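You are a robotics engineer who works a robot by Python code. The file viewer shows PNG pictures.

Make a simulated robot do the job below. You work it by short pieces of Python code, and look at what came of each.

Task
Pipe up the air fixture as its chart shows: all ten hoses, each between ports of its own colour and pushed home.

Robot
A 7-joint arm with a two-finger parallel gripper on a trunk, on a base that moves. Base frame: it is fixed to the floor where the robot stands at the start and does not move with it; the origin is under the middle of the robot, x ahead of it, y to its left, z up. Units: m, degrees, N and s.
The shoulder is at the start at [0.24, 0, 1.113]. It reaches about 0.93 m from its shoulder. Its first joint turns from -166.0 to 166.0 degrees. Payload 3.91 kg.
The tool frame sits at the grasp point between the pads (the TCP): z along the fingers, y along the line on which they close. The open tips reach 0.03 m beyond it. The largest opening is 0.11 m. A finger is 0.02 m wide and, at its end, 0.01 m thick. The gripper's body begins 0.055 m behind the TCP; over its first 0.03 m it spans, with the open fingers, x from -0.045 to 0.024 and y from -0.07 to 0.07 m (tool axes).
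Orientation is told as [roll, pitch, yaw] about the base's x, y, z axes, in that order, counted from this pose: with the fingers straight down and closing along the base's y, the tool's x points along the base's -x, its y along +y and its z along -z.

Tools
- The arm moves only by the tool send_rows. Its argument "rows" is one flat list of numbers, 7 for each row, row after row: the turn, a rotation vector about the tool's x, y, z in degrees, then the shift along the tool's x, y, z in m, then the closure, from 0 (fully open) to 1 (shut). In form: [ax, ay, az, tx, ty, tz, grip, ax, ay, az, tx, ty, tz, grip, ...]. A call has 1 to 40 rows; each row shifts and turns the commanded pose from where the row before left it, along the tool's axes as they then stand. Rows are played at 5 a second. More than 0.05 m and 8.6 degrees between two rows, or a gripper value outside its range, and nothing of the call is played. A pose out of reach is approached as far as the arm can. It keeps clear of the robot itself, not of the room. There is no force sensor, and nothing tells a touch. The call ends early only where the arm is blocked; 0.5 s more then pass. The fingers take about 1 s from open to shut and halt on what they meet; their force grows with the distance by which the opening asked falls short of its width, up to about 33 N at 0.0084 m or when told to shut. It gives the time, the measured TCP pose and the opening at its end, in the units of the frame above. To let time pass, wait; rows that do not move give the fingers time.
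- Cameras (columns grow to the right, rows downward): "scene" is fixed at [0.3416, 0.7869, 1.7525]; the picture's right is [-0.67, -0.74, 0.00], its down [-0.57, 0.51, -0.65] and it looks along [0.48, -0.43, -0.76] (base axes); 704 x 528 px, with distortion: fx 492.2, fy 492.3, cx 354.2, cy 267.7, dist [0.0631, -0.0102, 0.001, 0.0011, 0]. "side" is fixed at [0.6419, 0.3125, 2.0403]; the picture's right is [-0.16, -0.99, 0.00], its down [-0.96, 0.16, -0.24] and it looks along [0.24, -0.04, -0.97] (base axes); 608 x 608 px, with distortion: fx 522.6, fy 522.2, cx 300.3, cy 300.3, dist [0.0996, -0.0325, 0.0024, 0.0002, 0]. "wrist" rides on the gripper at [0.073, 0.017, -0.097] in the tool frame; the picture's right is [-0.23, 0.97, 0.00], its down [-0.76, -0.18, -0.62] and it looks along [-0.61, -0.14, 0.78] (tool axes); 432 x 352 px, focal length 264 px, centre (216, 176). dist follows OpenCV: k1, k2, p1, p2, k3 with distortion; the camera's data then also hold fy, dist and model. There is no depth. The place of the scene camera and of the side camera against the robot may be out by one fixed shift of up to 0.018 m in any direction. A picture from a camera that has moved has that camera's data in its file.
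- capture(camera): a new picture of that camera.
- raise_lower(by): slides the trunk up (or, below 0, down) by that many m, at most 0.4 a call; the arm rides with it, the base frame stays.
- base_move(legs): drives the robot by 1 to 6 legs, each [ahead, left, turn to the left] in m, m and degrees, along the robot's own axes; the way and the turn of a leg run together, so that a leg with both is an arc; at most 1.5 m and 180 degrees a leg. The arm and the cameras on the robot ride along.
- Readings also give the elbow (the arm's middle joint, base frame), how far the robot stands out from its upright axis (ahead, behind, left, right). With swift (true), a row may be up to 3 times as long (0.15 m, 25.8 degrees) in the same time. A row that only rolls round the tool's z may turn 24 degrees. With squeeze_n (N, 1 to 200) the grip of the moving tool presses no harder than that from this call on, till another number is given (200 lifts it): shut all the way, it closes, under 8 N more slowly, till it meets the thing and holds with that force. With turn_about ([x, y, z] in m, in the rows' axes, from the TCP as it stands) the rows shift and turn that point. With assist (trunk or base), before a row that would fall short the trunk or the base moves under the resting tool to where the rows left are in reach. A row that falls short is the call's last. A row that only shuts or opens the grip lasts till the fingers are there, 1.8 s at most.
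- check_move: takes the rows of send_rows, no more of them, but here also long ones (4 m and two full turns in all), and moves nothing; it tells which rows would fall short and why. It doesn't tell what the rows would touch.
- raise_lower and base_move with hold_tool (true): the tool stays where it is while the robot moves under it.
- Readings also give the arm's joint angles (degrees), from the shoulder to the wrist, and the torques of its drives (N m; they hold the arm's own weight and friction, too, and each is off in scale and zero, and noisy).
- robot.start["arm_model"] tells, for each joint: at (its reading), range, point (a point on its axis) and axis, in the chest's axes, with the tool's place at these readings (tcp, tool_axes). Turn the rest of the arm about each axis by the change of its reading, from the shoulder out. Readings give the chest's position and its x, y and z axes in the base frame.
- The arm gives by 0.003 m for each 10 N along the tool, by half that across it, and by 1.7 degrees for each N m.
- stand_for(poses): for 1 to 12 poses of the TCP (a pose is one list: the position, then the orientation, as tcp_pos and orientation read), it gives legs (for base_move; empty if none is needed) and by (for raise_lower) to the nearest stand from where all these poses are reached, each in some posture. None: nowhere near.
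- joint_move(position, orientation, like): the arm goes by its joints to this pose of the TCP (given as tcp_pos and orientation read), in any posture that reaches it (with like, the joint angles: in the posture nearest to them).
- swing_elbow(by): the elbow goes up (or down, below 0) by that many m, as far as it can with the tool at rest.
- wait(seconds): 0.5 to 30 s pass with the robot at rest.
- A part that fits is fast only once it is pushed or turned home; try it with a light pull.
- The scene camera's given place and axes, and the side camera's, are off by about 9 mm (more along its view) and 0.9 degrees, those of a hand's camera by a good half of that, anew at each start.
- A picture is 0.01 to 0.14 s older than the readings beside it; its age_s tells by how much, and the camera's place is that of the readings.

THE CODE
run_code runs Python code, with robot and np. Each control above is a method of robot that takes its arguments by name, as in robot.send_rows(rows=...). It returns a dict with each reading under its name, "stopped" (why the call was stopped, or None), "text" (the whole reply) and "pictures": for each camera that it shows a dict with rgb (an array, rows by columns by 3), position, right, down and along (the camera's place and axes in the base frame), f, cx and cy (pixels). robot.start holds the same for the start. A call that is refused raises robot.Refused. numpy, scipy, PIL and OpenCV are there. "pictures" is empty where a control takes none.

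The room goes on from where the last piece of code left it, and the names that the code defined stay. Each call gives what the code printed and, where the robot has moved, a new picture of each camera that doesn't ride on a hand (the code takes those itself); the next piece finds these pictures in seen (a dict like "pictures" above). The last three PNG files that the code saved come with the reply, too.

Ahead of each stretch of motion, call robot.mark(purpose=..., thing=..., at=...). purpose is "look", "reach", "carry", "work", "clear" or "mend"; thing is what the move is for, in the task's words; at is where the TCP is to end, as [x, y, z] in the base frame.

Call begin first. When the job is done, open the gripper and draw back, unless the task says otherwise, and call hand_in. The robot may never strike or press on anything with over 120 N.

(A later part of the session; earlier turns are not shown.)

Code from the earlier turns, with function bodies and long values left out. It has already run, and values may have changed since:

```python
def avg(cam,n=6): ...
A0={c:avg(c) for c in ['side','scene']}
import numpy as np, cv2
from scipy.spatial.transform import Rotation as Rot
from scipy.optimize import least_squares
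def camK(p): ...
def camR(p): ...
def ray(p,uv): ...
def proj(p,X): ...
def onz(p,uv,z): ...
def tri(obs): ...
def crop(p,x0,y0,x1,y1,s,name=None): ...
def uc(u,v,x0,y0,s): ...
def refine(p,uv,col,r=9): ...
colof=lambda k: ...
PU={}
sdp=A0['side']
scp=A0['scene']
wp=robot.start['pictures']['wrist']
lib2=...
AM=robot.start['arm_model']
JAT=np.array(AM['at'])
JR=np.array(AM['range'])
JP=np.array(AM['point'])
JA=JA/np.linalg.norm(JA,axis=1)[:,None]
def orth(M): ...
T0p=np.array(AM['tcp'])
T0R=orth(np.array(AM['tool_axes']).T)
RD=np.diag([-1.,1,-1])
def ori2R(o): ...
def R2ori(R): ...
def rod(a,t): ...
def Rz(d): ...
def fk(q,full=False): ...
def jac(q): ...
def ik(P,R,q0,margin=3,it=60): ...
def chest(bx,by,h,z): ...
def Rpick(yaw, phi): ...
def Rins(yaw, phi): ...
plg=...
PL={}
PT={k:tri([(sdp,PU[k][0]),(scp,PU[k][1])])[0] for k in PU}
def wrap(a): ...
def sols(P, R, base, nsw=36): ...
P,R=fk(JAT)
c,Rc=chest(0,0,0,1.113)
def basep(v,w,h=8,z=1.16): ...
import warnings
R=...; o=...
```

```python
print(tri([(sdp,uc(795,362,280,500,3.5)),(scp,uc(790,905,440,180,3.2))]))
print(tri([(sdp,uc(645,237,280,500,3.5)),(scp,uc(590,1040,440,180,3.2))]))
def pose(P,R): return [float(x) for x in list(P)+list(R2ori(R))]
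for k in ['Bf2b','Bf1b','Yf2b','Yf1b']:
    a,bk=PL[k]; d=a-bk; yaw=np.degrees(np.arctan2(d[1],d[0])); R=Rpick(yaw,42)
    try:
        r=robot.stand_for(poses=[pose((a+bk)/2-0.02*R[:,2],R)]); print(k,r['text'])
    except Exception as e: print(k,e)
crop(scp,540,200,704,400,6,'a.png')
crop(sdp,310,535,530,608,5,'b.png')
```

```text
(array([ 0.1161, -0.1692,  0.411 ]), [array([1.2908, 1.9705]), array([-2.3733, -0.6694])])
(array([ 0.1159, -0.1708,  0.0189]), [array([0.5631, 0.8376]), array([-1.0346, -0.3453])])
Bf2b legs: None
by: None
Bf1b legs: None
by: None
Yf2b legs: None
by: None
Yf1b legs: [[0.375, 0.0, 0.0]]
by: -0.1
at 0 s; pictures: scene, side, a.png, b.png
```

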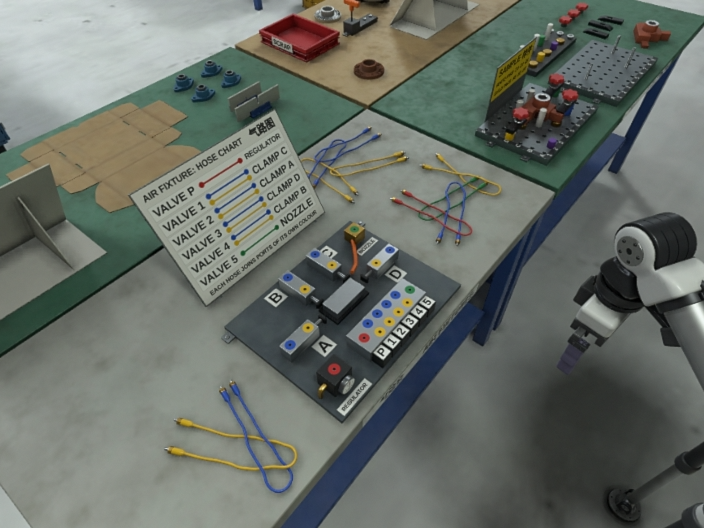

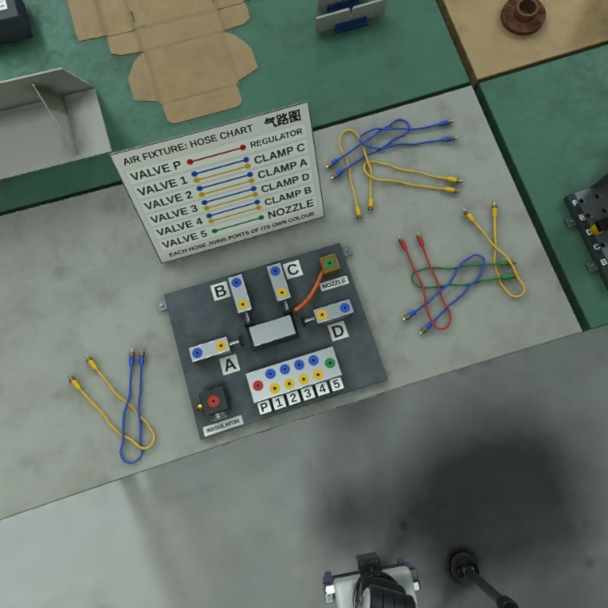

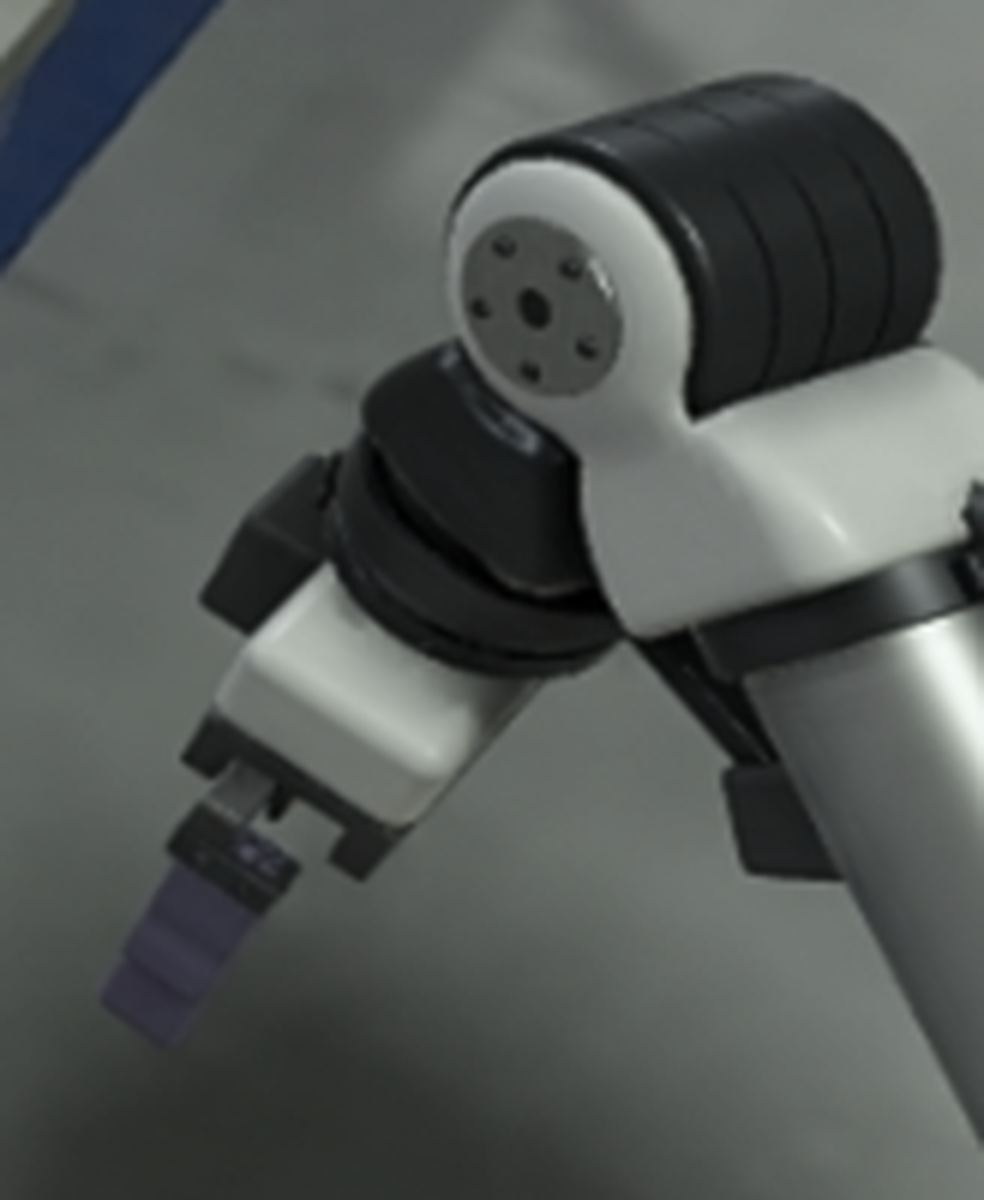

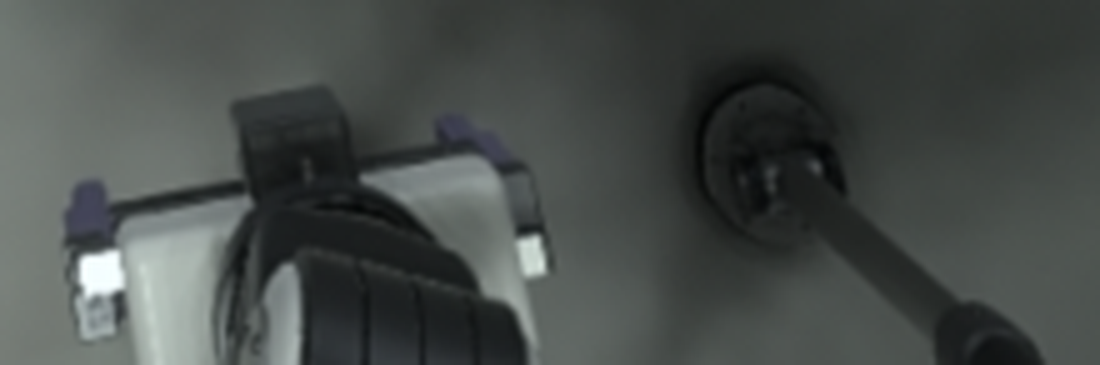

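```python
lib3 = r'''
from scipy.spatial.transform import Slerp
def wrap(a): return (a+180)%360-180
EOFF=np.degrees(np.arctan2(0.0353,0.36))
def branch(P,R,base,sws):
    # joint solutions for elbow swivels sws (0 = elbow up, + = to the right): array [n,2(wrist),7], elbow positions
    c,Rc=chest(*base); p=Rc.T@(P-c); r=Rc.T@R
    S=np.array([0.1,0,0]); W=p-0.205*r[:,2]; d=np.linalg.norm(W-S); L=0.3617
    if d>0.7225: return None
    q4=180-np.degrees(2*np.arcsin(d/2/L))+2*EOFF
    t=np.radians(q4); R4=rod(np.array([0,-1.,0]),t)
    E0=np.array([0.0353,0,-0.36]); W0=E0+R4@np.array([-0.0353,0,-0.36])
    n0=W0/np.linalg.norm(W0); e0=E0-n0*(E0@n0); e0/=np.linalg.norm(e0); F0=np.array([n0,e0,np.cross(n0,e0)]).T
    n=(W-S)/d; a=np.cross(n,[0,0,1.]); a/=np.linalg.norm(a); b=np.cross(a,n)
    s=np.radians(np.array(sws,float))[:,None]; e1=np.cos(s)*b+np.sin(s)*a
    M=np.stack([np.tile(n,(len(e1),1)),e1,np.cross(n,e1)],2)@F0.T
    zy=Rot.from_matrix(M).as_euler('ZYZ',degrees=True); zy=np.c_[zy[:,0]+180,-zy[:,1],zy[:,2]+180]
    N=np.transpose(M@R4,(0,2,1))@(r@RD)
    wz=Rot.from_matrix(N).as_euler('ZYZ',degrees=True)
    out=[]
    for s2 in (wz,np.c_[wz[:,0]+180,-wz[:,1],wz[:,2]+180]):
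        out.append(wrap(np.c_[-zy,np.full(len(zy),q4),-s2]))
    return np.stack(out,1), (M@E0+S)@Rc.T+c
def marg(q): return np.minimum(q-JR[:,0],JR[:,1]-q)
def dp(poses,base,q0=None,sws=np.arange(-170,171,5),zmin=0.90,step=28):
    best=None;Q=[];back=[]
    for P,R in poses:
        o=branch(P,R,base,sws)
        if o is None: return -99,None
        q,E=o; m=marg(q); m[...,3]*=2; m=m.min(-1); m=np.minimum(m,((E[:,2]-zmin)*400)[:,None]); q=q.reshape(-1,7); m=m.reshape(-1)
        if best is None:
            best=m if q0 is None else np.where(np.abs(q-q0).max(1)<step,np.maximum(m,30),-99)
        else:
            D=np.abs(q[:,None]-Q[-1][None]); sc=np.where(D.max(-1)<step,best[None]-0.002*D.sum(-1),-99); j=sc.argmax(1); best=np.minimum(sc.max(1),m); back.append(j)
        Q.append(q)
    j=best.argmax(); b=best[j]; path=[Q[-1][j]]
    for k in range(len(back)-1,-1,-1): j=back[k][j]; path.append(Q[k][j])
    return b,np.array(path[::-1])
def basep(v,w,h=8,z=1.16): 
    p=Rz(8)@np.array([v,w,0]); return (p[0],p[1],h,z)
def Rzyr(az,el,roll):
    # fingers point to azimuth az, el below the horizontal; roll 0 = camera below, +-180 = camera on top
    return Rins(az,90-el)@Rz(roll)
def zyr(R,near=(0,0,0)):
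    z=R[:,2]; az=np.degrees(np.arctan2(z[1],z[0])); el=np.degrees(np.arcsin(-z[2])); M=Rins(az,90-el).T@R
    ro=np.degrees(np.arctan2(M[1,0],M[0,0])); return np.array([near[0]+wrap(az-near[0]),el,near[2]+wrap(ro-near[2])])
def lin(a,b,n): 
    # a,b = [x,y,z,az,el,roll]
    a=np.array(a,float);b=np.array(b,float); return [(v[:3],Rzyr(*v[3:])) for v in [a+(b-a)*t for t in np.linspace(0,1,n+1)]]
'''
open('lib3.py','w').write(lib3); exec(lib3)
P,R=fk(JAT); c,Rc=chest(0,0,0,1.113)
q,E=branch(P+c,R,(0,0,0,1.113),[-85,-80,-75]); print(q,E)
PHI=38
def pk(k,roll,dz=0):
    a,bk=PL[k]; d=a-bk; yaw=np.degrees(np.arctan2(d[1],d[0])); R=Rpick(yaw,PHI); return np.r_[(a+bk)/2-0.026*R[:,2]+[0,0,dz],yaw,PHI,roll]
def ins(k,az,dz=0):
    R=Rins(az,PHI); return np.r_[PT[k]+[0,0,0.018+dz]-0.026*R[:,2],az,90-PHI,0]
for v in [0.05,0.12,0.2,0.28]:
  for w in [0.1,0.25,0.4,0.55]:
    s=''
    for z in [1.16,1.08]:
      b=basep(v,w,8,z)
      for hk,pt in [('Bl1','Bb'),('Yl1','By')]:
        ps=lin(pk(hk,-180),pk(hk,-180,0.12),2)+lin(pk(hk,-180,0.12),ins(pt,8,0.08),16)+lin(ins(pt,8,0.08),ins(pt,8),2)
        m,path=dp(ps,b); s+=' | %.0f %s'%(m,'' if path is None else path[0].round().astype(int).tolist())
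    print(v,w,s)
r=robot.check_move(rows=[0,0,90,-0.1,0,0,0, 0,0,60,0,0,0,0]); print(r)
```

```text
[[[-124.6345  107.1445   60.7668  130.6303 -122.3266  -99.3283  -13.1811]
  [-124.6345  107.1445   60.7668  130.6303   57.6734   99.3283  166.8189]]

 [[-126.9334  111.1349   62.1017  130.6303 -124.0913  -95.5267  -10.6724]
  [-126.9334  111.1349   62.1017  130.6303   55.9087   95.5267  169.3276]]

 [[-129.199   115.1724   63.2995  130.6303 -126.0132  -91.8072   -8.0584]
  [-129.199   115.1724   63.2995  130.6303   53.9868   91.8072  171.9416]]] [[0.0722 0.2964 1.2356]
 [0.0662 0.2824 1.2582]
 [0.0623 0.2672 1.2805]]
0.05 0.1  | -99  | -99  | -99  | 32 [-36, 76, -77, 18, 38, -37, -134]
0.05 0.25  | 35 [-68, 70, 97, 62, 74, 28, 39] | 45 [-2, 70, -97, 63, 26, -42, -113] | 32 [-71, 79, 98, 70, 75, 30, 29] | 40 [1, 79, -98, 71, 35, -47, -113]
0.05 0.4  | 37 [-66, 70, 102, 83, 119, 25, -13] | 44 [24, 67, -99, 84, 24, -42, -121] | 37 [-67, 79, 101, 90, 115, 28, -18] | 42 [24, 79, -101, 90, 33, -45, -116]
0.05 0.55  | 41 [45, 67, -101, 91, 13, -66, -96] | 40 [44, 70, -105, 92, 31, -34, -131] | 37 [45, 80, -102, 98, 25, -69, -93] | 35 [45, 80, -102, 99, 39, -38, -130]
0.12 0.1  | 45 [-71, 65, 78, 42, -113, -48, -112] | 39 [-27, 71, -92, 42, 27, -44, -108] | 38 [-76, 77, 91, 53, -123, -45, -120] | 34 [-23, 81, -100, 53, 38, -50, -106]
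0.12 0.25  | 37 [-81, 70, 101, 79, 84, 27, 30] | 43 [3, 70, -101, 80, 20, -52, -103] | 38 [-83, 79, 100, 86, 83, 29, 22] | 38 [5, 79, -100, 86, 29, -57, -104]
0.12 0.4  | 32 [-80, 63, 101, 98, 128, 32, -12] | 42 [29, 66, -104, 98, 17, -50, -112] | 36 [-78, 80, 104, 104, 124, 30, -26] | 42 [28, 80, -104, 105, 26, -53, -107]
0.12 0.55  | 37 [53, 66, -107, 106, 9, -73, -92] | 39 [53, 66, -108, 106, 23, -41, -127] | 33 [51, 80, -106, 112, 21, -76, -88] | 39 [51, 80, -106, 113, 31, -43, -120]
0.2 0.1  | 43 [-88, 68, 93, 63, -117, -43, -116] | 35 [-89, 70, 97, 63, 115, 24, -12] | 37 [-91, 79, 98, 71, -125, -41, -122] | 32 [-91, 79, 98, 71, 113, 28, -19]
0.2 0.25  | 31 [-96, 66, 102, 93, 93, 31, 27] | 39 [6, 66, -102, 94, 13, -64, -98] | 37 [-96, 80, 103, 100, 87, 29, 19] | 34 [6, 80, -103, 100, 24, -67, -95]
0.2 0.4  | 26 [-94, 63, 108, 112, 134, 34, -15] | 36 [33, 66, -110, 112, 10, -60, -104] | 33 [-91, 76, 105, 118, 129, 35, -25] | 37 [31, 80, -107, 119, 20, -63, -99]
0.2 0.55  | 32 [62, 63, -113, 120, 3, -80, -92] | 32 [62, 63, -114, 120, 14, -48, -125] | 28 [56, 84, -112, 127, 19, -82, -79] | 28 [57, 80, -110, 128, 22, -50, -112]
0.28 0.1  | 43 [-102, 67, 96, 76, -114, -44, -117] | 29 [-21, 70, -100, 76, 18, -68, -89] | 37 [-104, 79, 100, 83, -123, -41, -122] | 35 [-104, 79, 100, 83, 114, 28, -17]
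0.28 0.25  | 24 [-110, 66, 107, 104, 94, 32, 30] | 21 [6, 66, -107, 104, 10, -74, -91] | 33 [-109, 80, 105, 111, 88, 29, 22] | 20 [3, 84, -108, 111, 24, -76, -83]
0.28 0.4  | 21 [-108, 63, 116, 123, 136, 34, -12] | 12 [36, 63, -116, 123, 3, -70, -101] | 17 [-105, 76, 110, 130, 132, 35, -24] | 8 [30, 80, -112, 130, 15, -73, -91]
0.28 0.55  | 8 [72, 60, -123, 132, -5, -86, -92] | 6 [72, 60, -123, 132, 5, -54, -123] | 1 [58, 89, -119, 140, 16, -88, -69] | 0 [64, 77, -115, 140, 14, -58, -111]
{'stopped': None, 'text': 'every row is in reach', 'every row is in reach': '', 'pictures': {}}
at 0 s; pictures: scene, side
```

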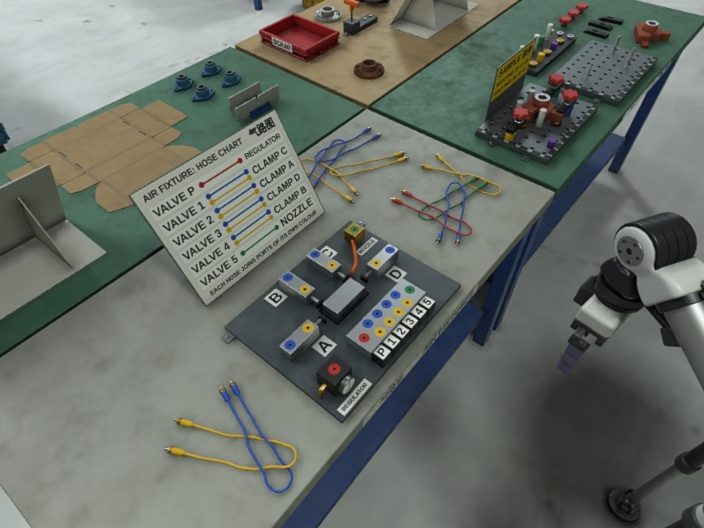

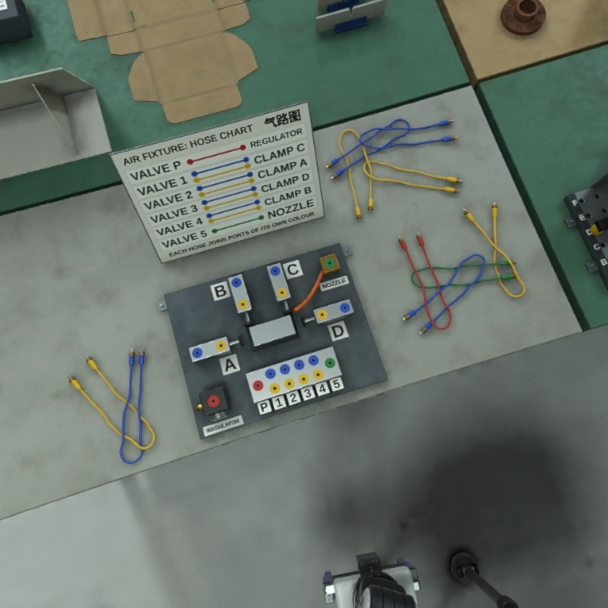

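```python
def chain(pts,dl=0.05,da=10):
    out=[]
    for a,b in zip(pts[:-1],pts[1:]):
        a=np.array(a,float);b=np.array(b,float)
        n=int(max(np.linalg.norm(b[:3]-a[:3])/dl,np.abs(b[3:]-a[3:]).max()/da))+1
        out+=lin(a,b,n)[(1 if out else 0):]
    return out
for bx in [0.0,0.05,0.1,0.15]:
  for by in [0.12,0.2,0.3,0.4]:
    b=(bx,by,0,1.113)
    st=[0.4211+bx,0.2453+by,1.1066,0,90,0]
    look=[0.72,0.46,1.0,0,75,0]
    pts=[st,look,pk('Bl1',-180,0.08),pk('Bl1',-180),pk('Bl1',-180,0.12),ins('Bb',8,0.08),ins('Bb',8),ins('Bb',8,0.1),pk('Yl1',-180,0.12),pk('Yl1',-180),pk('Yl1',-180,0.12),ins('By',8,0.08),ins('By',8)]
    ps=chain(pts)[1:]
    m,path=dp(ps[3:],b)
    m2,path2=dp(ps,b,q0=JAT)
    print(bx,by,round(m),round(m2), None if path is None else path[[0,25,-1]].round().astype(int).tolist())
```

```text
0.0 0.12 -99 -99 None
0.0 0.2 20 15 [[-99, 99, 74, 118, -103, -91, -22], [-63, 63, 45, 42, -78, -58, -128], [18, 63, -66, 78, 32, -76, 41]]
0.0 0.3 20 15 [[-95, 99, 72, 124, 77, 92, 148], [-77, 77, 93, 71, 82, 33, 25], [-50, 81, 92, 84, 127, 61, 130]]
0.0 0.4 17 -1 [[42, 104, -71, 130, 105, -95, 91], [10, 80, -106, 84, 27, -76, -80], [44, 91, -103, 85, 65, -47, 46]]
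0.05 0.12 -99 -99 None
0.05 0.2 16 8 [[23, 103, -77, 120, 97, -96, 98], [-20, 85, -99, 60, 37, -83, -83], [27, 81, -92, 91, 47, -68, 63]]
0.05 0.3 20 1 [[-96, 98, 73, 127, 79, 90, 147], [-87, 83, 97, 83, 82, 32, 19], [-57, 84, 96, 96, 128, 61, 122]]
0.05 0.4 17 -5 [[44, 103, -71, 133, 104, -95, 91], [12, 84, -105, 97, 30, -85, -77], [51, 88, -100, 97, 58, -53, 51]]
0.1 0.12 20 17 [[-105, 98, 78, 114, -100, -86, -11], [-37, 74, -64, 47, 9, -91, -98], [19, 73, -86, 94, 39, -79, 67]]
0.1 0.2 17 -2 [[22, 102, -79, 122, 94, -95, 101], [-18, 89, -97, 72, 40, -92, -79], [30, 84, -97, 101, 47, -70, 72]]
0.1 0.3 18 -33 [[37, 102, -76, 131, 96, -94, 95], [-2, 93, -101, 93, 42, -93, -73], [45, 80, -95, 107, 47, -68, 62]]
0.1 0.4 17 -99 [[48, 102, -71, 137, 102, -94, 91], [14, 87, -102, 108, 33, -93, -74], [58, 80, -95, 108, 51, -62, 51]]
0.15 0.12 15 12 [[11, 106, -82, 119, 96, -93, 109], [-33, 90, -101, 58, 45, -91, -77], [21, 84, -97, 104, 45, -77, 82]]
0.15 0.2 17 -10 [[21, 100, -81, 126, 89, -95, 105], [-16, 93, -101, 83, 45, -95, -63], [33, 84, -98, 111, 45, -74, 78]]
0.15 0.3 17 -37 [[36, 101, -74, 137, 98, -95, 102], [-4, 97, -105, 101, 47, -96, -65], [49, 80, -96, 117, 44, -71, 67]]
0.15 0.4 5 -99 [[46, 98, -67, 142, 103, -99, 98], [14, 83, -101, 115, 30, -101, -72], [63, 80, -97, 118, 48, -65, 55]]
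at 0 s; pictures: none, as the robot has not moved
```

```python
lib4 = r'''
from scipy.interpolate import PchipInterpolator
import pickle
class St: pass
if 'G' not in globals():
    G=St(); G.r=robot.start; G.g=0.0; G.v=np.array([0.4211,0.2453,1.1066,0,90,0.]); G.shots=[]; G.log=[]
def meas(r=None):
    r=r or G.r; return np.array(r['tcp_pos']),ori2R(r['orientation'])
def curbase():
    r=G.r; c=np.array(r['chest position']); h=r['robot x, y, heading']; return (h[0],h[1],h[2],c[2])
def show(r):
    print('t',r['time_s'],'tcp',r['tcp_pos'],'ori',r['orientation'],'gap',r['finger_gap'],'q',r['joint angles'],'stop',r['stopped'])
def V2(v): return np.array(v[:3],float),Rzyr(*v[3:6])
def gof(w): return float(np.clip(1-w/0.11,0,1))
def sample(wps,dl=0.046,da=8.0,ease=True,v0=None,smooth=True):
    W=np.array([G.v if v0 is None else v0]+[np.array(w,float) for w in wps])
    seg=[]
    for a,b in zip(W[:-1],W[1:]):
        ang=sum(np.degrees(Rot.from_matrix(V2(a+(b-a)*t)[1].T@V2(a+(b-a)*(t+0.1))[1]).magnitude()) for t in np.arange(10)/10)
        seg.append(max(np.linalg.norm(b[:3]-a[:3])/dl,ang/da,1e-3))
    T=np.r_[0,np.cumsum(seg)]
    ts=np.linspace(0,T[-1],400)
    D=PchipInterpolator(T,W)(ts) if (smooth and len(W)>2) else np.array([np.interp(ts,T,W[:,i]) for i in range(6)]).T
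    Rs=Rot.from_matrix([V2(d)[1] for d in D])
    c=np.maximum(np.linalg.norm(np.diff(D[:,:3],axis=0),axis=1)/dl,np.degrees((Rs[:-1].inv()*Rs[1:]).magnitude())/da)+1e-9
    S=np.r_[0,np.cumsum(c)]; L=S[-1]
    if ease and L>1.5:
        n=int(np.ceil(L+1.0)); w=np.ones(n); w[0]=0.55; w[-1]=0.45
    else: w=np.ones(int(np.ceil(L-1e-6)) or 1)
    s=np.cumsum(w)/w.sum()*L
    return np.array([np.interp(s,S,D[:,i]) for i in range(6)]).T
def torows(vs,gs,P,R):
    rows=[]
    for v,g in zip(vs,gs):
        p,r=V2(v); rows.append(list(np.degrees(Rot.from_matrix(R.T@r).as_rotvec()))+list(R.T@(p-P))+[float(g)]); P,R=p,r
    return rows
def flat(rows): return [float(round(x,6)) for r in rows for x in r]
def startpose(sync):
    return meas() if sync else V2(G.v)
def syncv():
    P,R=meas(); z=zyr(R,G.v[3:])
    if z[1]>85:
        z=least_squares(lambda a:np.r_[Rot.from_matrix(Rzyr(*a).T@R).as_rotvec(),1e-6*(a-G.v[3:])],G.v[3:]).x
    G.v=np.r_[P,z]
def play(vs,gs,sync=False,quiet=False,**kw):
    P,R=V2(G.v); rows=torows(vs,gs,P,R)
    for i in range(0,len(rows),40):
        r=robot.send_rows(rows=flat(rows[i:i+40]),**kw); G.r=r; G.log.append(r['text'])
        if r['stopped'] or 'short' in r['text']: print('!!',r['text']); G.g=gs[min(i+39,len(gs)-1)]; syncv(); return False
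    G.v=np.array(vs[-1]); G.g=gs[-1]
    p,rr=meas(); P,R=V2(G.v); G.err=p-P
    if not quiet: show(r); print('   rows',len(rows),'err mm',(1000*(p-P)).round(1),'deg',np.degrees(Rot.from_matrix(rr@R.T).as_rotvec()).round(2))
    return True
def go(wps,w=None,sync=False,gfrac=(0,1),quiet=False,sq=None,**kw):
    if sync: syncv()
    vs=sample(wps,**kw); n=len(vs); g1=G.g if w is None else gof(w)
    gs=G.g+(g1-G.g)*np.clip(((np.arange(n)+1)/n-gfrac[0])/(gfrac[1]-gfrac[0]),0,1)
    return play(vs,gs,quiet=quiet,**({} if sq is None else {'squeeze_n':sq}))
def chk(wps,n=40):
    vs=sample(wps); idx=np.unique(np.linspace(len(vs)/min(n,len(vs))-1,len(vs)-1,min(n,len(vs))).round().astype(int)); vs=vs[idx]
    r=robot.check_move(rows=flat(torows(vs,[G.g]*len(vs),*V2(G.v)))); return r['text'],vs
def shot(tag='',n=3,cam='wrist'):
    ps=[robot.capture(camera=cam)['pictures'][cam] for i in range(n)]
    p=dict(ps[-1]); p['rgb']=np.mean([q['rgb'].astype(float) for q in ps],0).round().astype(np.uint8)
    p['tcp'],p['R']=meas(); p['tag']=tag; p['cam']=cam; p['v']=G.v.copy(); p['base']=curbase(); p['gap']=G.r['finger_gap']
    if cam=='wrist': G.shots.append(p)
    return p
def mark(purpose,thing,at): robot.mark(purpose=purpose,thing=thing,at=[float(round(x,3)) for x in at[:3]])
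'''
open('lib4.py','w').write(lib4); exec(lib4)
mark('reach','blue hose',pk('Bl1',-180))
r=robot.base_move(legs=[[0.03,0.25,0]]); G.r=r; print(r['text']); syncv(); print(G.v)
look=[0.74,0.42,0.99,-5,72,0]
print(chk([look,pk('Bl1',-180,0.08),pk('Bl1',-180),pk('Bl1',-180,0.12),ins('Bb',8,0.08),ins('Bb',8)])[0])
print(chk([look])[0])
```

```text
time_s: 2.8
tcp_pos: [0.4508, 0.4951, 1.1064]
orientation: [0.0, 0.1, 0.1]
finger_gap: 0.1099
joint angles: [-114.7, 91.8, 54.0, 130.6, -116.7, -115.2, -22.5]
joint torques: [-0.41, 15.09, -6.34, -4.9, 0.09, -0.1, 0.08]
elbow: [0.1474, 0.5874, 1.1442]
trunk travel left (down, up): [-0.628, 0.055]
robot x, y, heading: [0.0316, 0.2517, 0.2]
stands out: [0.471, 0.34, 0.409, 0.34]
chest position: [0.1694, 0.2495, 1.1115]
chest axes: [[1.0, 0.0017, 0.0], [-0.0017, 1.0, -0.0002], [0.0, 0.0002, 1.0]]
[ 0.4508  0.4951  1.1064  0.05   90.1    -0.05  ]
every row is in reach
every row is in reach
at 3 s; pictures: scene, side
```

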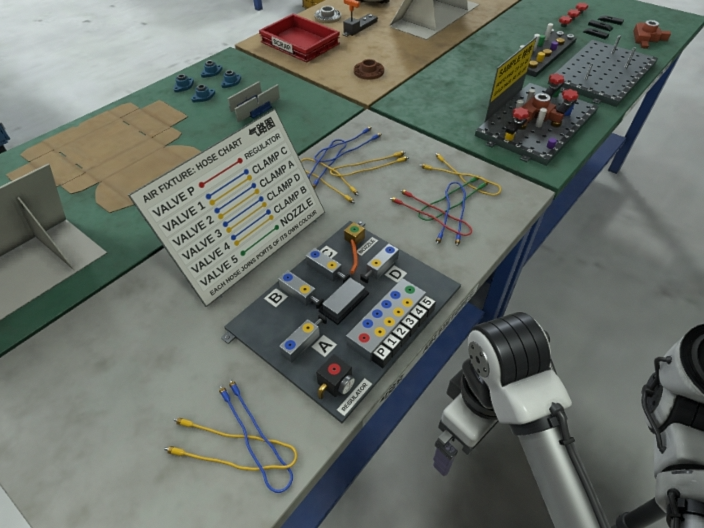

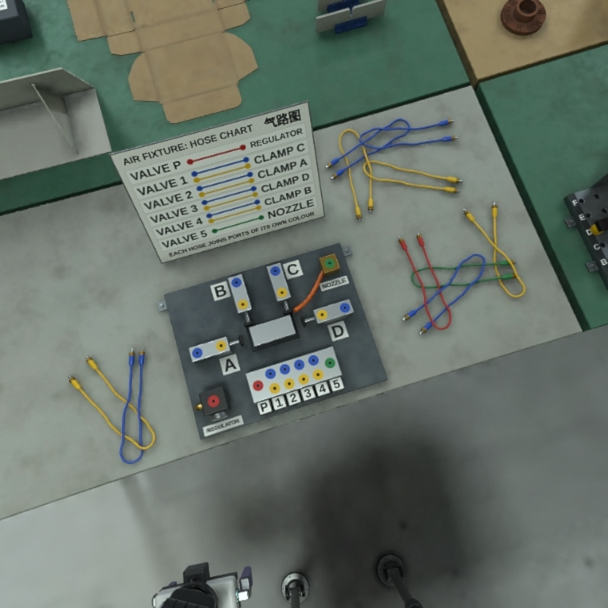

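```python
mark('reach','blue hose',pk('Bl1',-180))
go([[0.74,0.42,0.99,-5,72,0]])
p=shot('look1'); crop(p,0,0,432,352,3,'a.png')
print(G.r['text'])
print({a:b for a,b in p.items() if a!='rgb'})
print('cam in tool',p['R'].T@(p['position']-p['tcp']),p['R'].T@camR(p))
```

```text
t 4.9 tcp [0.7418, 0.4191, 0.9918] ori [0.1, -17.8, -5.1] gap 0.1099 q [-80.5, 95.4, 81.9, 114.0, -89.4, -79.6, -29.5] stop None
   rows 8 err mm [ 1.8 -0.9  1.8] deg [ 0.11  0.19 -0.07]
time_s: 4.9
tcp_pos: [0.7418, 0.4191, 0.9918]
orientation: [0.1, -17.8, -5.1]
finger_gap: 0.1099
joint angles: [-80.5, 95.4, 81.9, 114.0, -89.4, -79.6, -29.5]
joint torques: [-0.72, 17.17, -9.54, -1.97, 0.33, 0.4, 0.04]
elbow: [0.3641, 0.5988, 1.1473]
joints allow a turn about the tool's z of: [200.0, -140.0]
trunk travel left (down, up): [-0.628, 0.055]
robot x, y, heading: [0.0316, 0.252, 0.2]
stands out: [0.738, 0.34, 0.415, 0.34]
chest position: [0.1696, 0.2485, 1.1106]
chest axes: [[1.0, 0.0017, 0.0], [-0.0017, 1.0, 0.0], [0.0, 0.0, 1.0]]
{'position': array([0.6447, 0.4451, 1.0632]), 'right': array([0.3006, 0.9511, 0.0711]), 'down': array([ 0.5162, -0.2248,  0.8264]), 'along': array([ 0.8019, -0.2118, -0.5586]), 'f': 264.1, 'cx': 216.0, 'cy': 176.0, 'age_s': 0.048, 'tcp': array([0.7418, 0.4191, 0.9918]), 'R': array([[-0.9484,  0.0884,  0.3046],
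       [ 0.0846,  0.9961, -0.0254],
       [-0.3057,  0.0017, -0.9521]]), 'tag': 'look1', 'cam': 'wrist', 'v': array([ 0.74,  0.42,  0.99, -5.  , 72.  ,  0.  ]), 'base': (0.0316, 0.252, 0.2, np.float64(1.1106)), 'gap': 0.1099}
cam in tool [ 0.0725  0.0174 -0.0982] [[-0.2263 -0.7612 -0.6077]
 [ 0.9741 -0.177  -0.141 ]
 [-0.0002 -0.6239  0.7815]]
at 5 s; pictures: scene, side, a.png
```

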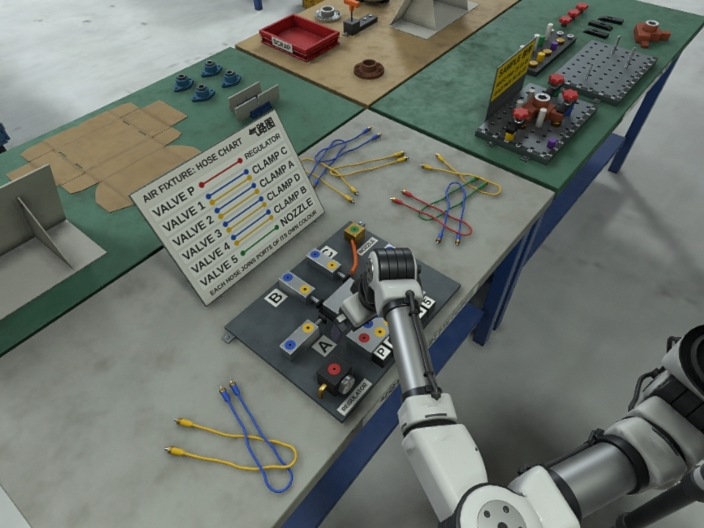

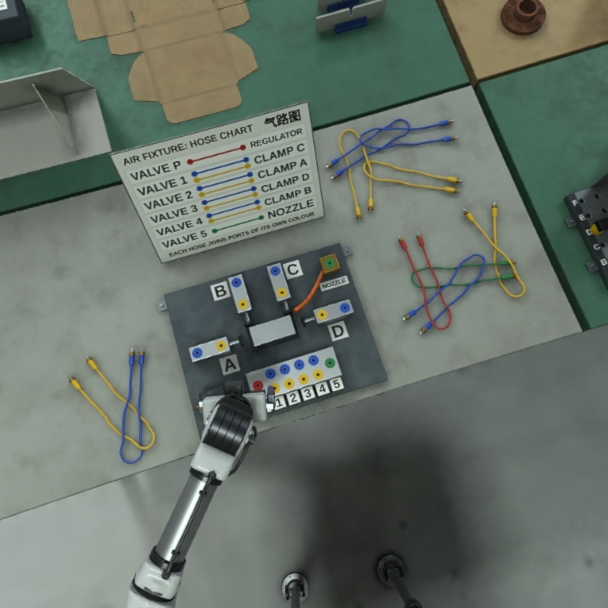

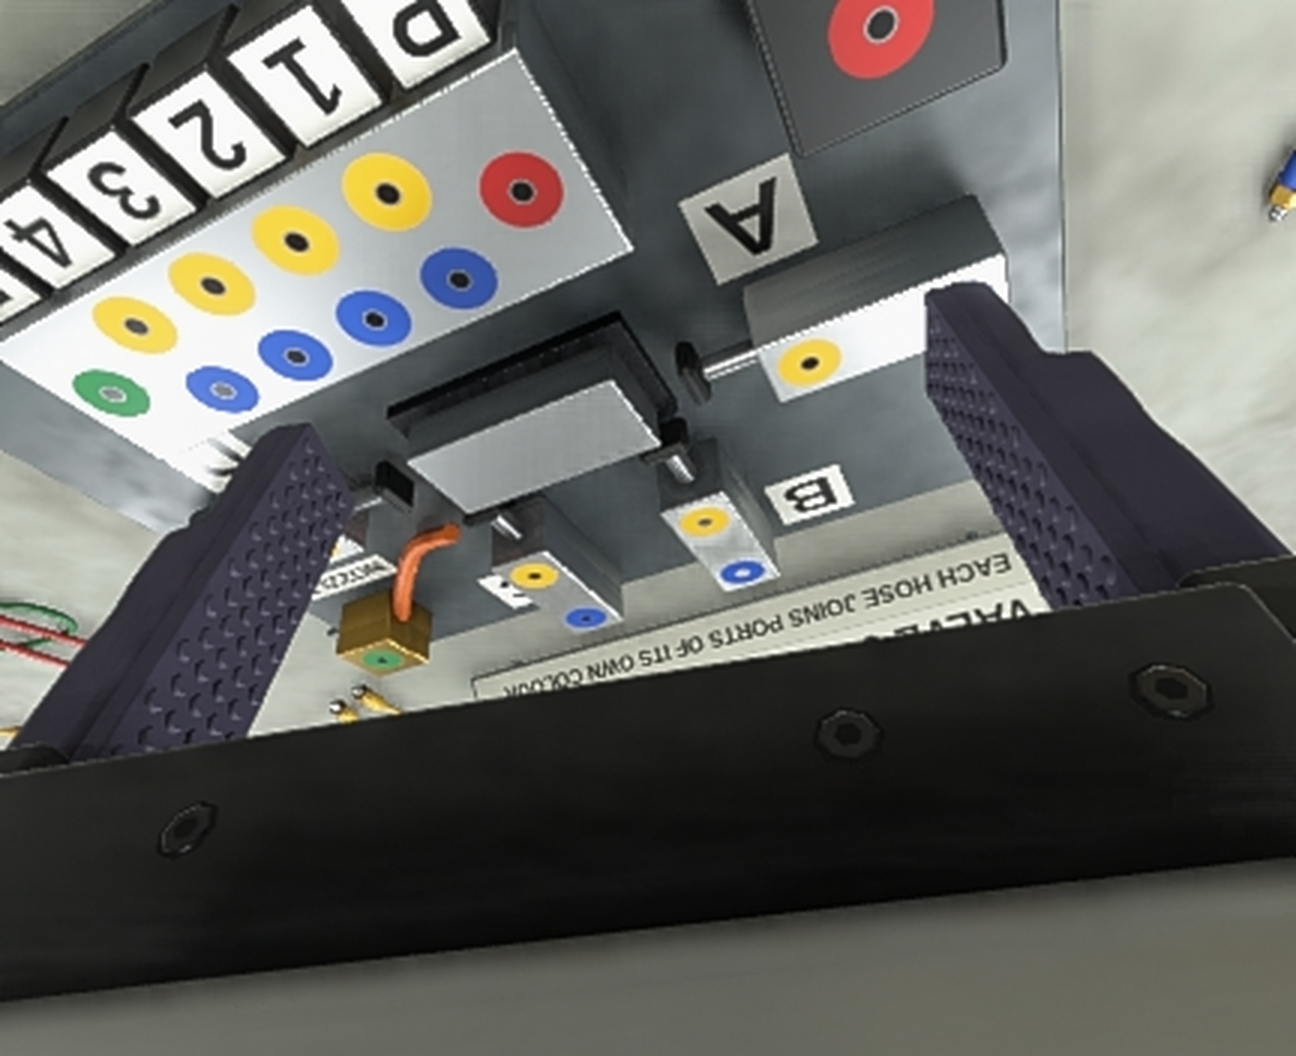

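```python
go([[0.79,0.45,0.99,-12,62,-65]])
p=shot('look2'); crop(p,0,0,432,352,2.5,'a.png'); print('cam in tool',p['R'].T@(p['position']-p['tcp']))
go([[0.80,0.55,0.96,-15,50,-140]],w=0.08)
p=shot('look3'); crop(p,0,0,432,352,2.5,'b.png'); print('cam in tool',p['R'].T@(p['position']-p['tcp']))
```

```text
t 7.2 tcp [0.7911, 0.4509, 0.992] ori [-25.5, -11.6, 55.6] gap 0.1099 q [-80.2, 88.9, 80.4, 107.2, -84.4, -72.5, -80.3] stop None
   rows 9 err mm [1.1 0.9 2. ] deg [0.26 0.1  0.02]
cam in tool [ 0.0731  0.0158 -0.0971]
t 9.9 tcp [0.802, 0.549, 0.9604] ori [-28.5, 29.5, 117.2] gap 0.0802 q [-87.1, 76.8, 77.3, 98.4, -83.2, -64.3, -132.7] stop None
   rows 11 err mm [ 2.  -1.   0.4] deg [ 0.06 -0.12 -0.12]
cam in tool [ 0.0741  0.0155 -0.0996]
at 10 s; pictures: scene, side, a.png, b.png
```

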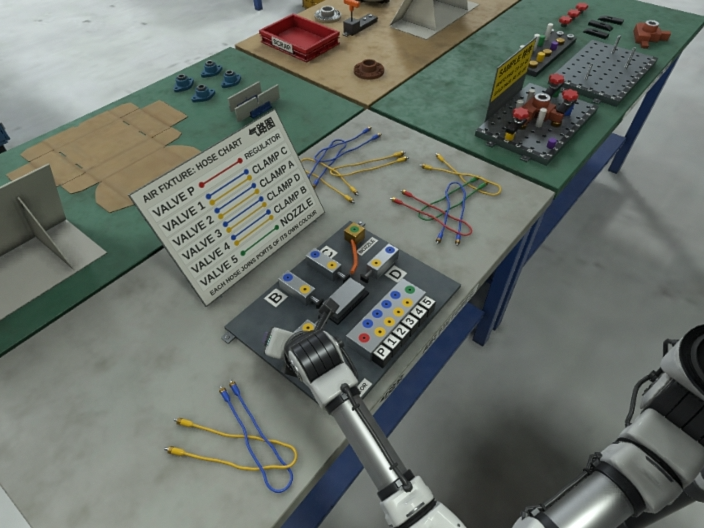

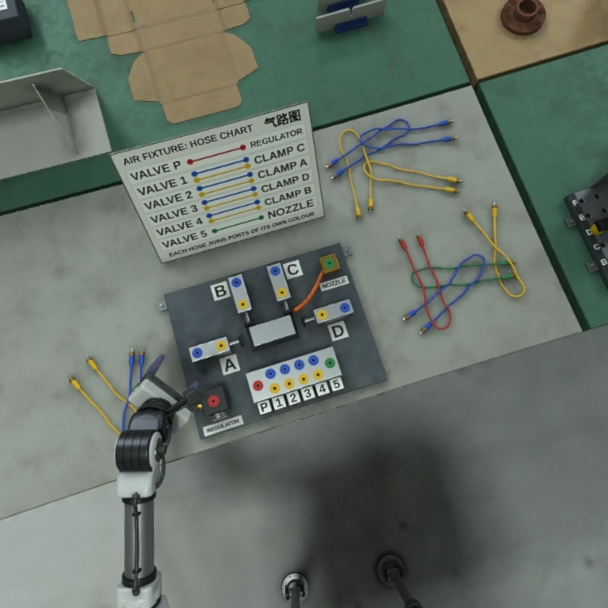

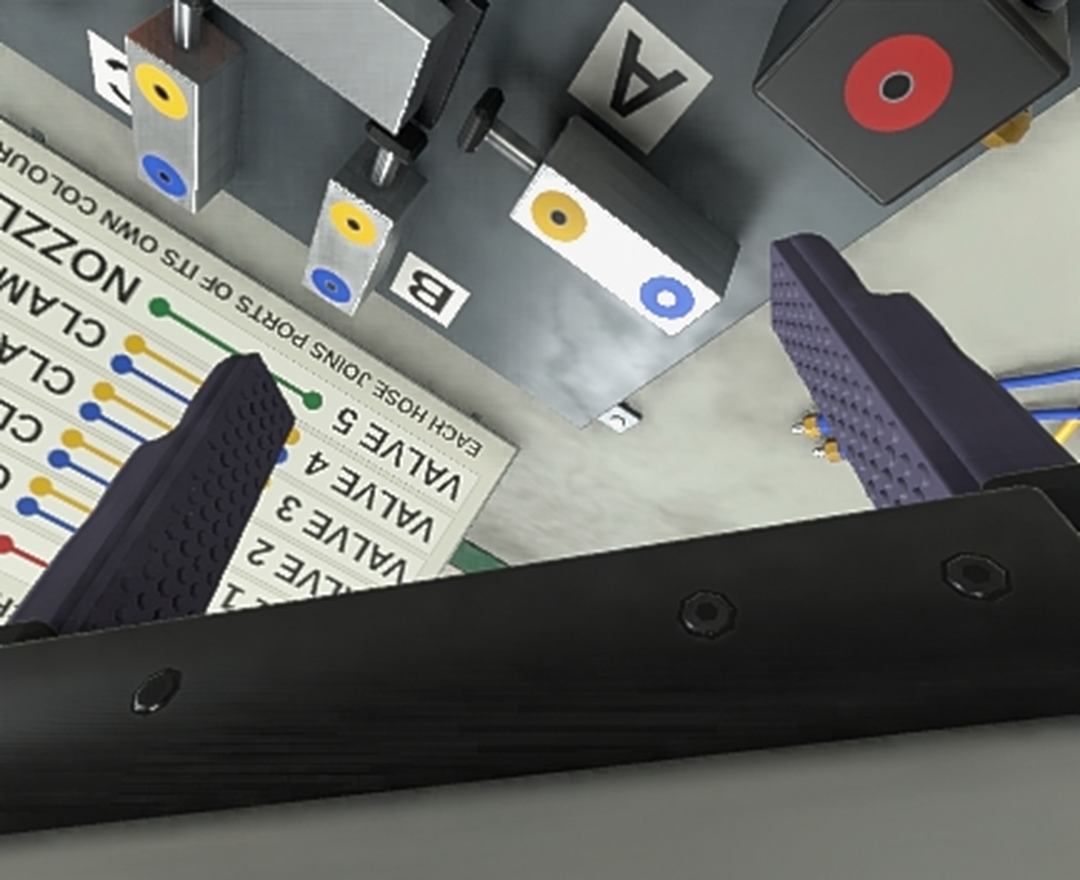

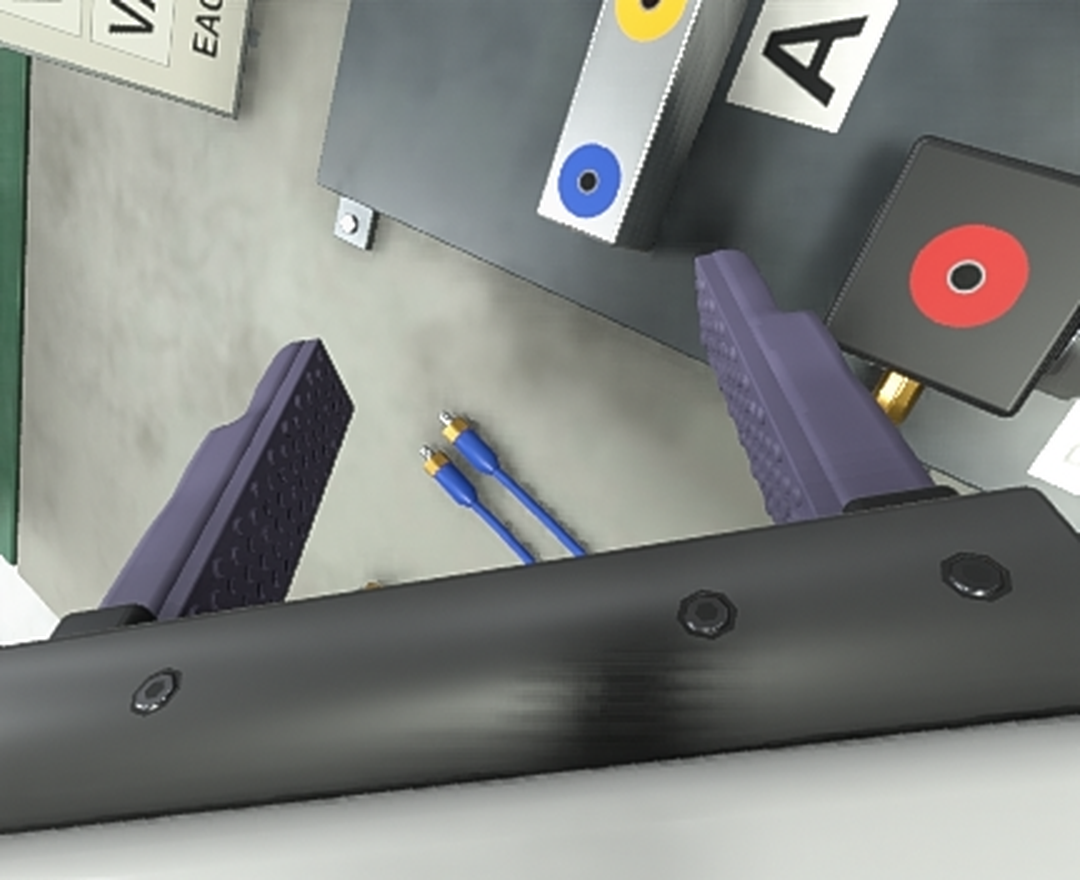

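```python
lib5 = r'''
from scipy.ndimage import map_coordinates, gaussian_filter1d
colof=lambda k:{'P':'r','R':'r','5':'g','N':'g'}.get(k,k[-1])
def chroma(rgb,col):
    a=rgb.astype(float); R,Gc,B=a[...,0],a[...,1],a[...,2]
    return {'b':B-(R+Gc)/2,'y':(R+Gc)/2-B,'r':R-(Gc+B)/2,'g':Gc-R}[col]
def samp(img,uv): return map_coordinates(img,[uv[...,1],uv[...,0]],order=1,mode='constant',cval=np.nan)
def fitport(p,X,col,search=0.012,r0=0.013,ret=False):
    C=chroma(p['rgb'],col); X=np.array(X,float)
    if (X-p['position'])@p['along']<0.03: return None
    th=np.linspace(0,2*np.pi,72,endpoint=False); D=np.c_[np.cos(th),np.sin(th),0*th]
    if search>0:
        g=np.arange(-search,search+1e-6,0.001); cand=X+np.array([[a,b,0] for a in g for b in g])
        I=np.nan_to_num(samp(C,proj(p,(cand[:,None]+D[None,::3]*(r0-0.002)).reshape(-1,3)))).reshape(len(cand),-1)
        O=np.nan_to_num(samp(C,proj(p,(cand[:,None]+D[None,::3]*(r0+0.002)).reshape(-1,3)))).reshape(len(cand),-1)
        X=cand[(I-np.maximum(O,0)).mean(1).argmax()]
    rs=np.arange(r0-0.004,r0+0.004,0.0001)
    for it in range(3):
        pr=samp(C,proj(p,(X+D[:,None]*rs[None,:,None]).reshape(-1,3))).reshape(72,-1)
        hi=pr[:,:12].mean(1); lo=pr[:,-12:].mean(1); ref=np.nanpercentile(hi,70) if np.isfinite(hi).any() else 0
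        ok=np.isfinite(pr).all(1)&(hi>max(25,0.7*ref))&(lo<0.35*hi)
        if ok.sum()<22: return None
        rr=rs[0]+0.0001*(np.clip((pr[ok]-lo[ok,None])/(hi-lo)[ok,None],0,1).sum(1)-0.5)
        pts=X[:2]+D[ok,:2]*rr[:,None]
        f=least_squares(lambda a:(np.linalg.norm(pts-a[:2],axis=1)-a[2])*1000,np.r_[X[:2],r0],loss='cauchy',f_scale=0.2)
        X=np.r_[f.x[:2],X[2]]
    inl=np.abs(f.fun)<0.4
    return dict(X=X,uv=proj(p,X),r=f.x[2],n=int(inl.sum()),rms=float(np.sqrt(np.mean(f.fun[inl]**2))) if inl.any() else 9)
'''
open('lib5.py','w').write(lib5); exec(lib5)
for p in G.shots:
    P,R=V2(p['v']); print(p['tag'],'cam in cmd tool',R.T@(p['position']-P),'cam-derived',(p['position']-R@np.array([0.073,0.017,-0.097])-P)*1000,'tcp',(p['tcp']-P)*1000)
    for k in PT:
        uv=proj(p,PT[k])
        if 0<uv[0]<432 and 0<uv[1]<260:
            f=fitport(p,PT[k],colof(k),0.018)
            if f: print('  ',k,(f['X']-PT[k])*1000,f['uv'],'r %.2f n %d rms %.2f'%(f['r']*1000,f['n'],f['rms']))
            else: print('  ',k,'none',uv)
```

```text
look1 cam in cmd tool [ 0.0698  0.0167 -0.0996] cam-derived [ 2.2419 -0.4987  3.5058] tcp [ 1.8 -0.9  1.8]
   P [15.8463 -8.2423  0.    ] [173.3952  63.2858] r 12.42 n 72 rms 0.04
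   1b [ 16.5202 -10.0505   0.    ] [152.6312  92.7507] r 12.46 n 72 rms 0.07
   2b [ 16.2435 -11.592    0.    ] [124.2936 106.0735] r 12.42 n 72 rms 0.06
   3b [ 15.9262 -12.9616   0.    ] [ 98.1504 118.3083] r 12.22 n 72 rms 0.08
   4b [ 15.7645 -14.7516   0.    ] [ 73.8988 129.6324] r 12.16 n 71 rms 0.13
   5 [ 14.7723 -16.3287   0.    ] [ 37.0754 130.8847] r 12.23 n 72 rms 0.12
   1y [14.8932 -9.7082  0.    ] [128.6866  64.0701] r 12.44 n 72 rms 0.07
   2y [ 14.5625 -11.047    0.    ] [98.3399 80.1323] r 12.43 n 72 rms 0.11
   3y [ 14.2899 -12.5747   0.    ] [70.4419 94.7728] r 12.37 n 72 rms 0.09
   4y [ 14.2699 -14.4469   0.    ] [ 44.9067 108.2912] r 12.38 n 72 rms 0.09
   Ab none [323.4787  85.3358]
   Ay [22.1933 -6.3681  0.    ] [269.3154 120.6047] r 12.47 n 72 rms 0.05
   Bb none [249.864  180.0283]
   By none [237.108  162.2571]
   Cb none [197.56   196.2255]
   Cy none [180.2474 181.4934]
   Db none [ 77.089  182.7527]
   Dy none [105.8942 171.4528]
   N none [130.1191 211.7316]
look2 cam in cmd tool [ 0.0715  0.0144 -0.0984] cam-derived [ 1.9566 -0.1727  2.5711] tcp [1.1 0.9 2. ]
   R [21.6805 -1.904   0.    ] [358.1625  33.9132] r 12.95 n 72 rms 0.06
   Ab none [286.6466 107.4771]
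   Ay none [243.3248  74.3476]
   Bb none [147.3479 105.6863]
   By none [157.7824  79.5351]
   Cb none [81.244  61.5522]
   Cy none [81.6366 26.2981]
look3 cam in cmd tool [ 0.0757  0.0149 -0.0985] cam-derived [ 1.5482 -0.513   3.3722] tcp [ 2.  -1.   0.4]
   R [20.9875  1.3801  0.    ] [386.1855 110.1803] r 13.16 n 72 rms 0.06
   Ab none [262.5005  84.2151]
   Ay none [288.8589  13.9797]
at 10 s; pictures: none, as the robot has not moved
```

```python
KEYS=list(PT.keys())
PT1={k:PT[k]+np.array([0.016+0.03*(PT[k][0]-0.76)+0.025*(PT[k][1]-0.35),-0.010+0.045*(PT[k][1]-0.35),0]) for k in PT}
def detect(p,cam,PTx,search=0.008,verbose=True):
    p['obs']={}
    for k in PTx:
        if (PTx[k]-cam['position'])@cam['along']<0.03: continue
        uv=proj(cam,PTx[k])
        if 0<uv[0]<432 and 0<uv[1]<260:
            f=fitport(cam,PTx[k],colof(k),search)
            if f and f['n']>=30 and f['rms']<0.22:
                f['ang']=f['r']/np.linalg.norm(f['X']-cam['position']); p['obs'][k]=f
                if verbose: print('  ',k,((f['X']-PTx[k])*1000).round(1),f['uv'].round(1),'r %.2f n %d rms %.2f'%(f['r']*1000,f['n'],f['rms']))
for p in G.shots: print(p['tag']); detect(p,p,PT1,0.014)
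# refine fixed-camera centres with the same fit
PU2={}
for k in PT:
    o=[]
    for c,uv in zip((sdp,scp),PU[k]):
        f=fitport(c,onz(c,uv,PT[k][2]),colof(k),0); o.append(uv if f is None else f['uv'])
    PU2[k]=o; print(k,(np.array(o)-np.array(PU[k])).round(2).ravel(),end=' | ')
```

```text
look1
   P [-1.  0.  0.] [173.4  63.3] r 12.42 n 72 rms 0.04
   1b [-0.2 -0.4  0. ] [152.6  92.8] r 12.46 n 72 rms 0.07
   2b [ 0.2 -0.4  0. ] [124.3 106.1] r 12.42 n 72 rms 0.06
   3b [ 0.6 -0.2  0. ] [ 98.2 118.3] r 12.22 n 72 rms 0.08
   4b [ 1.1 -0.5  0. ] [ 73.9 129.6] r 12.16 n 71 rms 0.13
   5 [ 1.4 -0.4  0. ] [ 37.1 130.9] r 12.23 n 72 rms 0.12
   1y [-0.7  0.2  0. ] [128.7  64.1] r 12.44 n 72 rms 0.07
   2y [-0.3  0.4  0. ] [98.3 80.1] r 12.43 n 72 rms 0.11
   3y [0.1 0.4 0. ] [70.4 94.8] r 12.37 n 72 rms 0.09
   4y [ 0.8 -0.   0. ] [ 44.9 108.3] r 12.39 n 72 rms 0.09
   R [-2.2  0.3  0. ] [293.1   7.7] r 12.82 n 43 rms 0.04
   Ay [ 0.5 -1.3  0. ] [269.3 120.7] r 12.48 n 72 rms 0.06
   Bb [ 5.9 -3.8  0. ] [247.  190.4] r 12.77 n 67 rms 0.22
   By [ 3.9 -3.   0. ] [234.4 173.6] r 12.61 n 72 rms 0.16
   Cb [ 7.2 -5.1  0. ] [194.8 205.5] r 12.88 n 61 rms 0.18
   Cy [ 5.3 -4.2  0. ] [177.7 191.5] r 12.77 n 71 rms 0.18
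   N [ 5.6 -5.4  0. ] [126.9 219.4] r 12.85 n 50 rms 0.20
look2
   R [2.8 1.8 0. ] [358.2  33.9] r 12.95 n 72 rms 0.06
   Ab [6.2 1.3 0. ] [266.1 118.8] r 12.17 n 72 rms 0.16
   Ay [7.2 0.1 0. ] [223.   86.4] r 12.50 n 72 rms 0.09
   Bb [15.6 -3.   0. ] [132.  113.9] r 12.82 n 71 rms 0.18
   By [12.5 -2.4  0. ] [140.8  89.2] r 12.72 n 72 rms 0.08
   Cb [17.3 -5.7  0. ] [65.4 70. ] r 12.89 n 72 rms 0.17
   Cy [14.2 -4.9  0. ] [64.1 36.4] r 12.81 n 72 rms 0.11
look3
   R [2.1 5.1 0. ] [386.2 110.2] r 13.16 n 72 rms 0.06
   Ab [7.2 5.  0. ] [235.  72.] r 12.81 n 72 rms 0.08
P [-0.02 -0.03 -0.   -0.04] | 1b [-0.01  0.02 -0.02 -0.01] | 2b [ 0.01  0.    0.02 -0.02] | 3b [ 0.    0.02 -0.01 -0.01] | 4b [ 0.02  0.01  0.03 -0.03] | 5 [ 0.03 -0.03  0.02 -0.04] | 1y [-0.02 -0.02 -0.04 -0.06] | 2y [-0.03 -0.03 -0.03 -0.04] | 3y [-0.   -0.05 -0.03 -0.05] | 4y [ 0.   -0.03 -0.01 -0.07] | R [-0.01 -0.02 -0.01 -0.04] | Ab [-0.   -0.    0.01 -0.04] | Ay [-0.01 -0.03 -0.01 -0.06] | Bb [-0.02 -0.01 -0.06 -0.04] | By [-0.02 -0.04 -0.01 -0.06] | Cb [-0.02 -0.01 -0.04 -0.07] | Cy [-0.02 -0.03 -0.01 -0.03] | Db [ 0.    0.03  0.04 -0.06] | Dy [-0.01 -0.03  0.01 -0.06] | N [0.21 0.08 0.14 0.23] |
at 10 s; pictures: none, as the robot has not moved
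```

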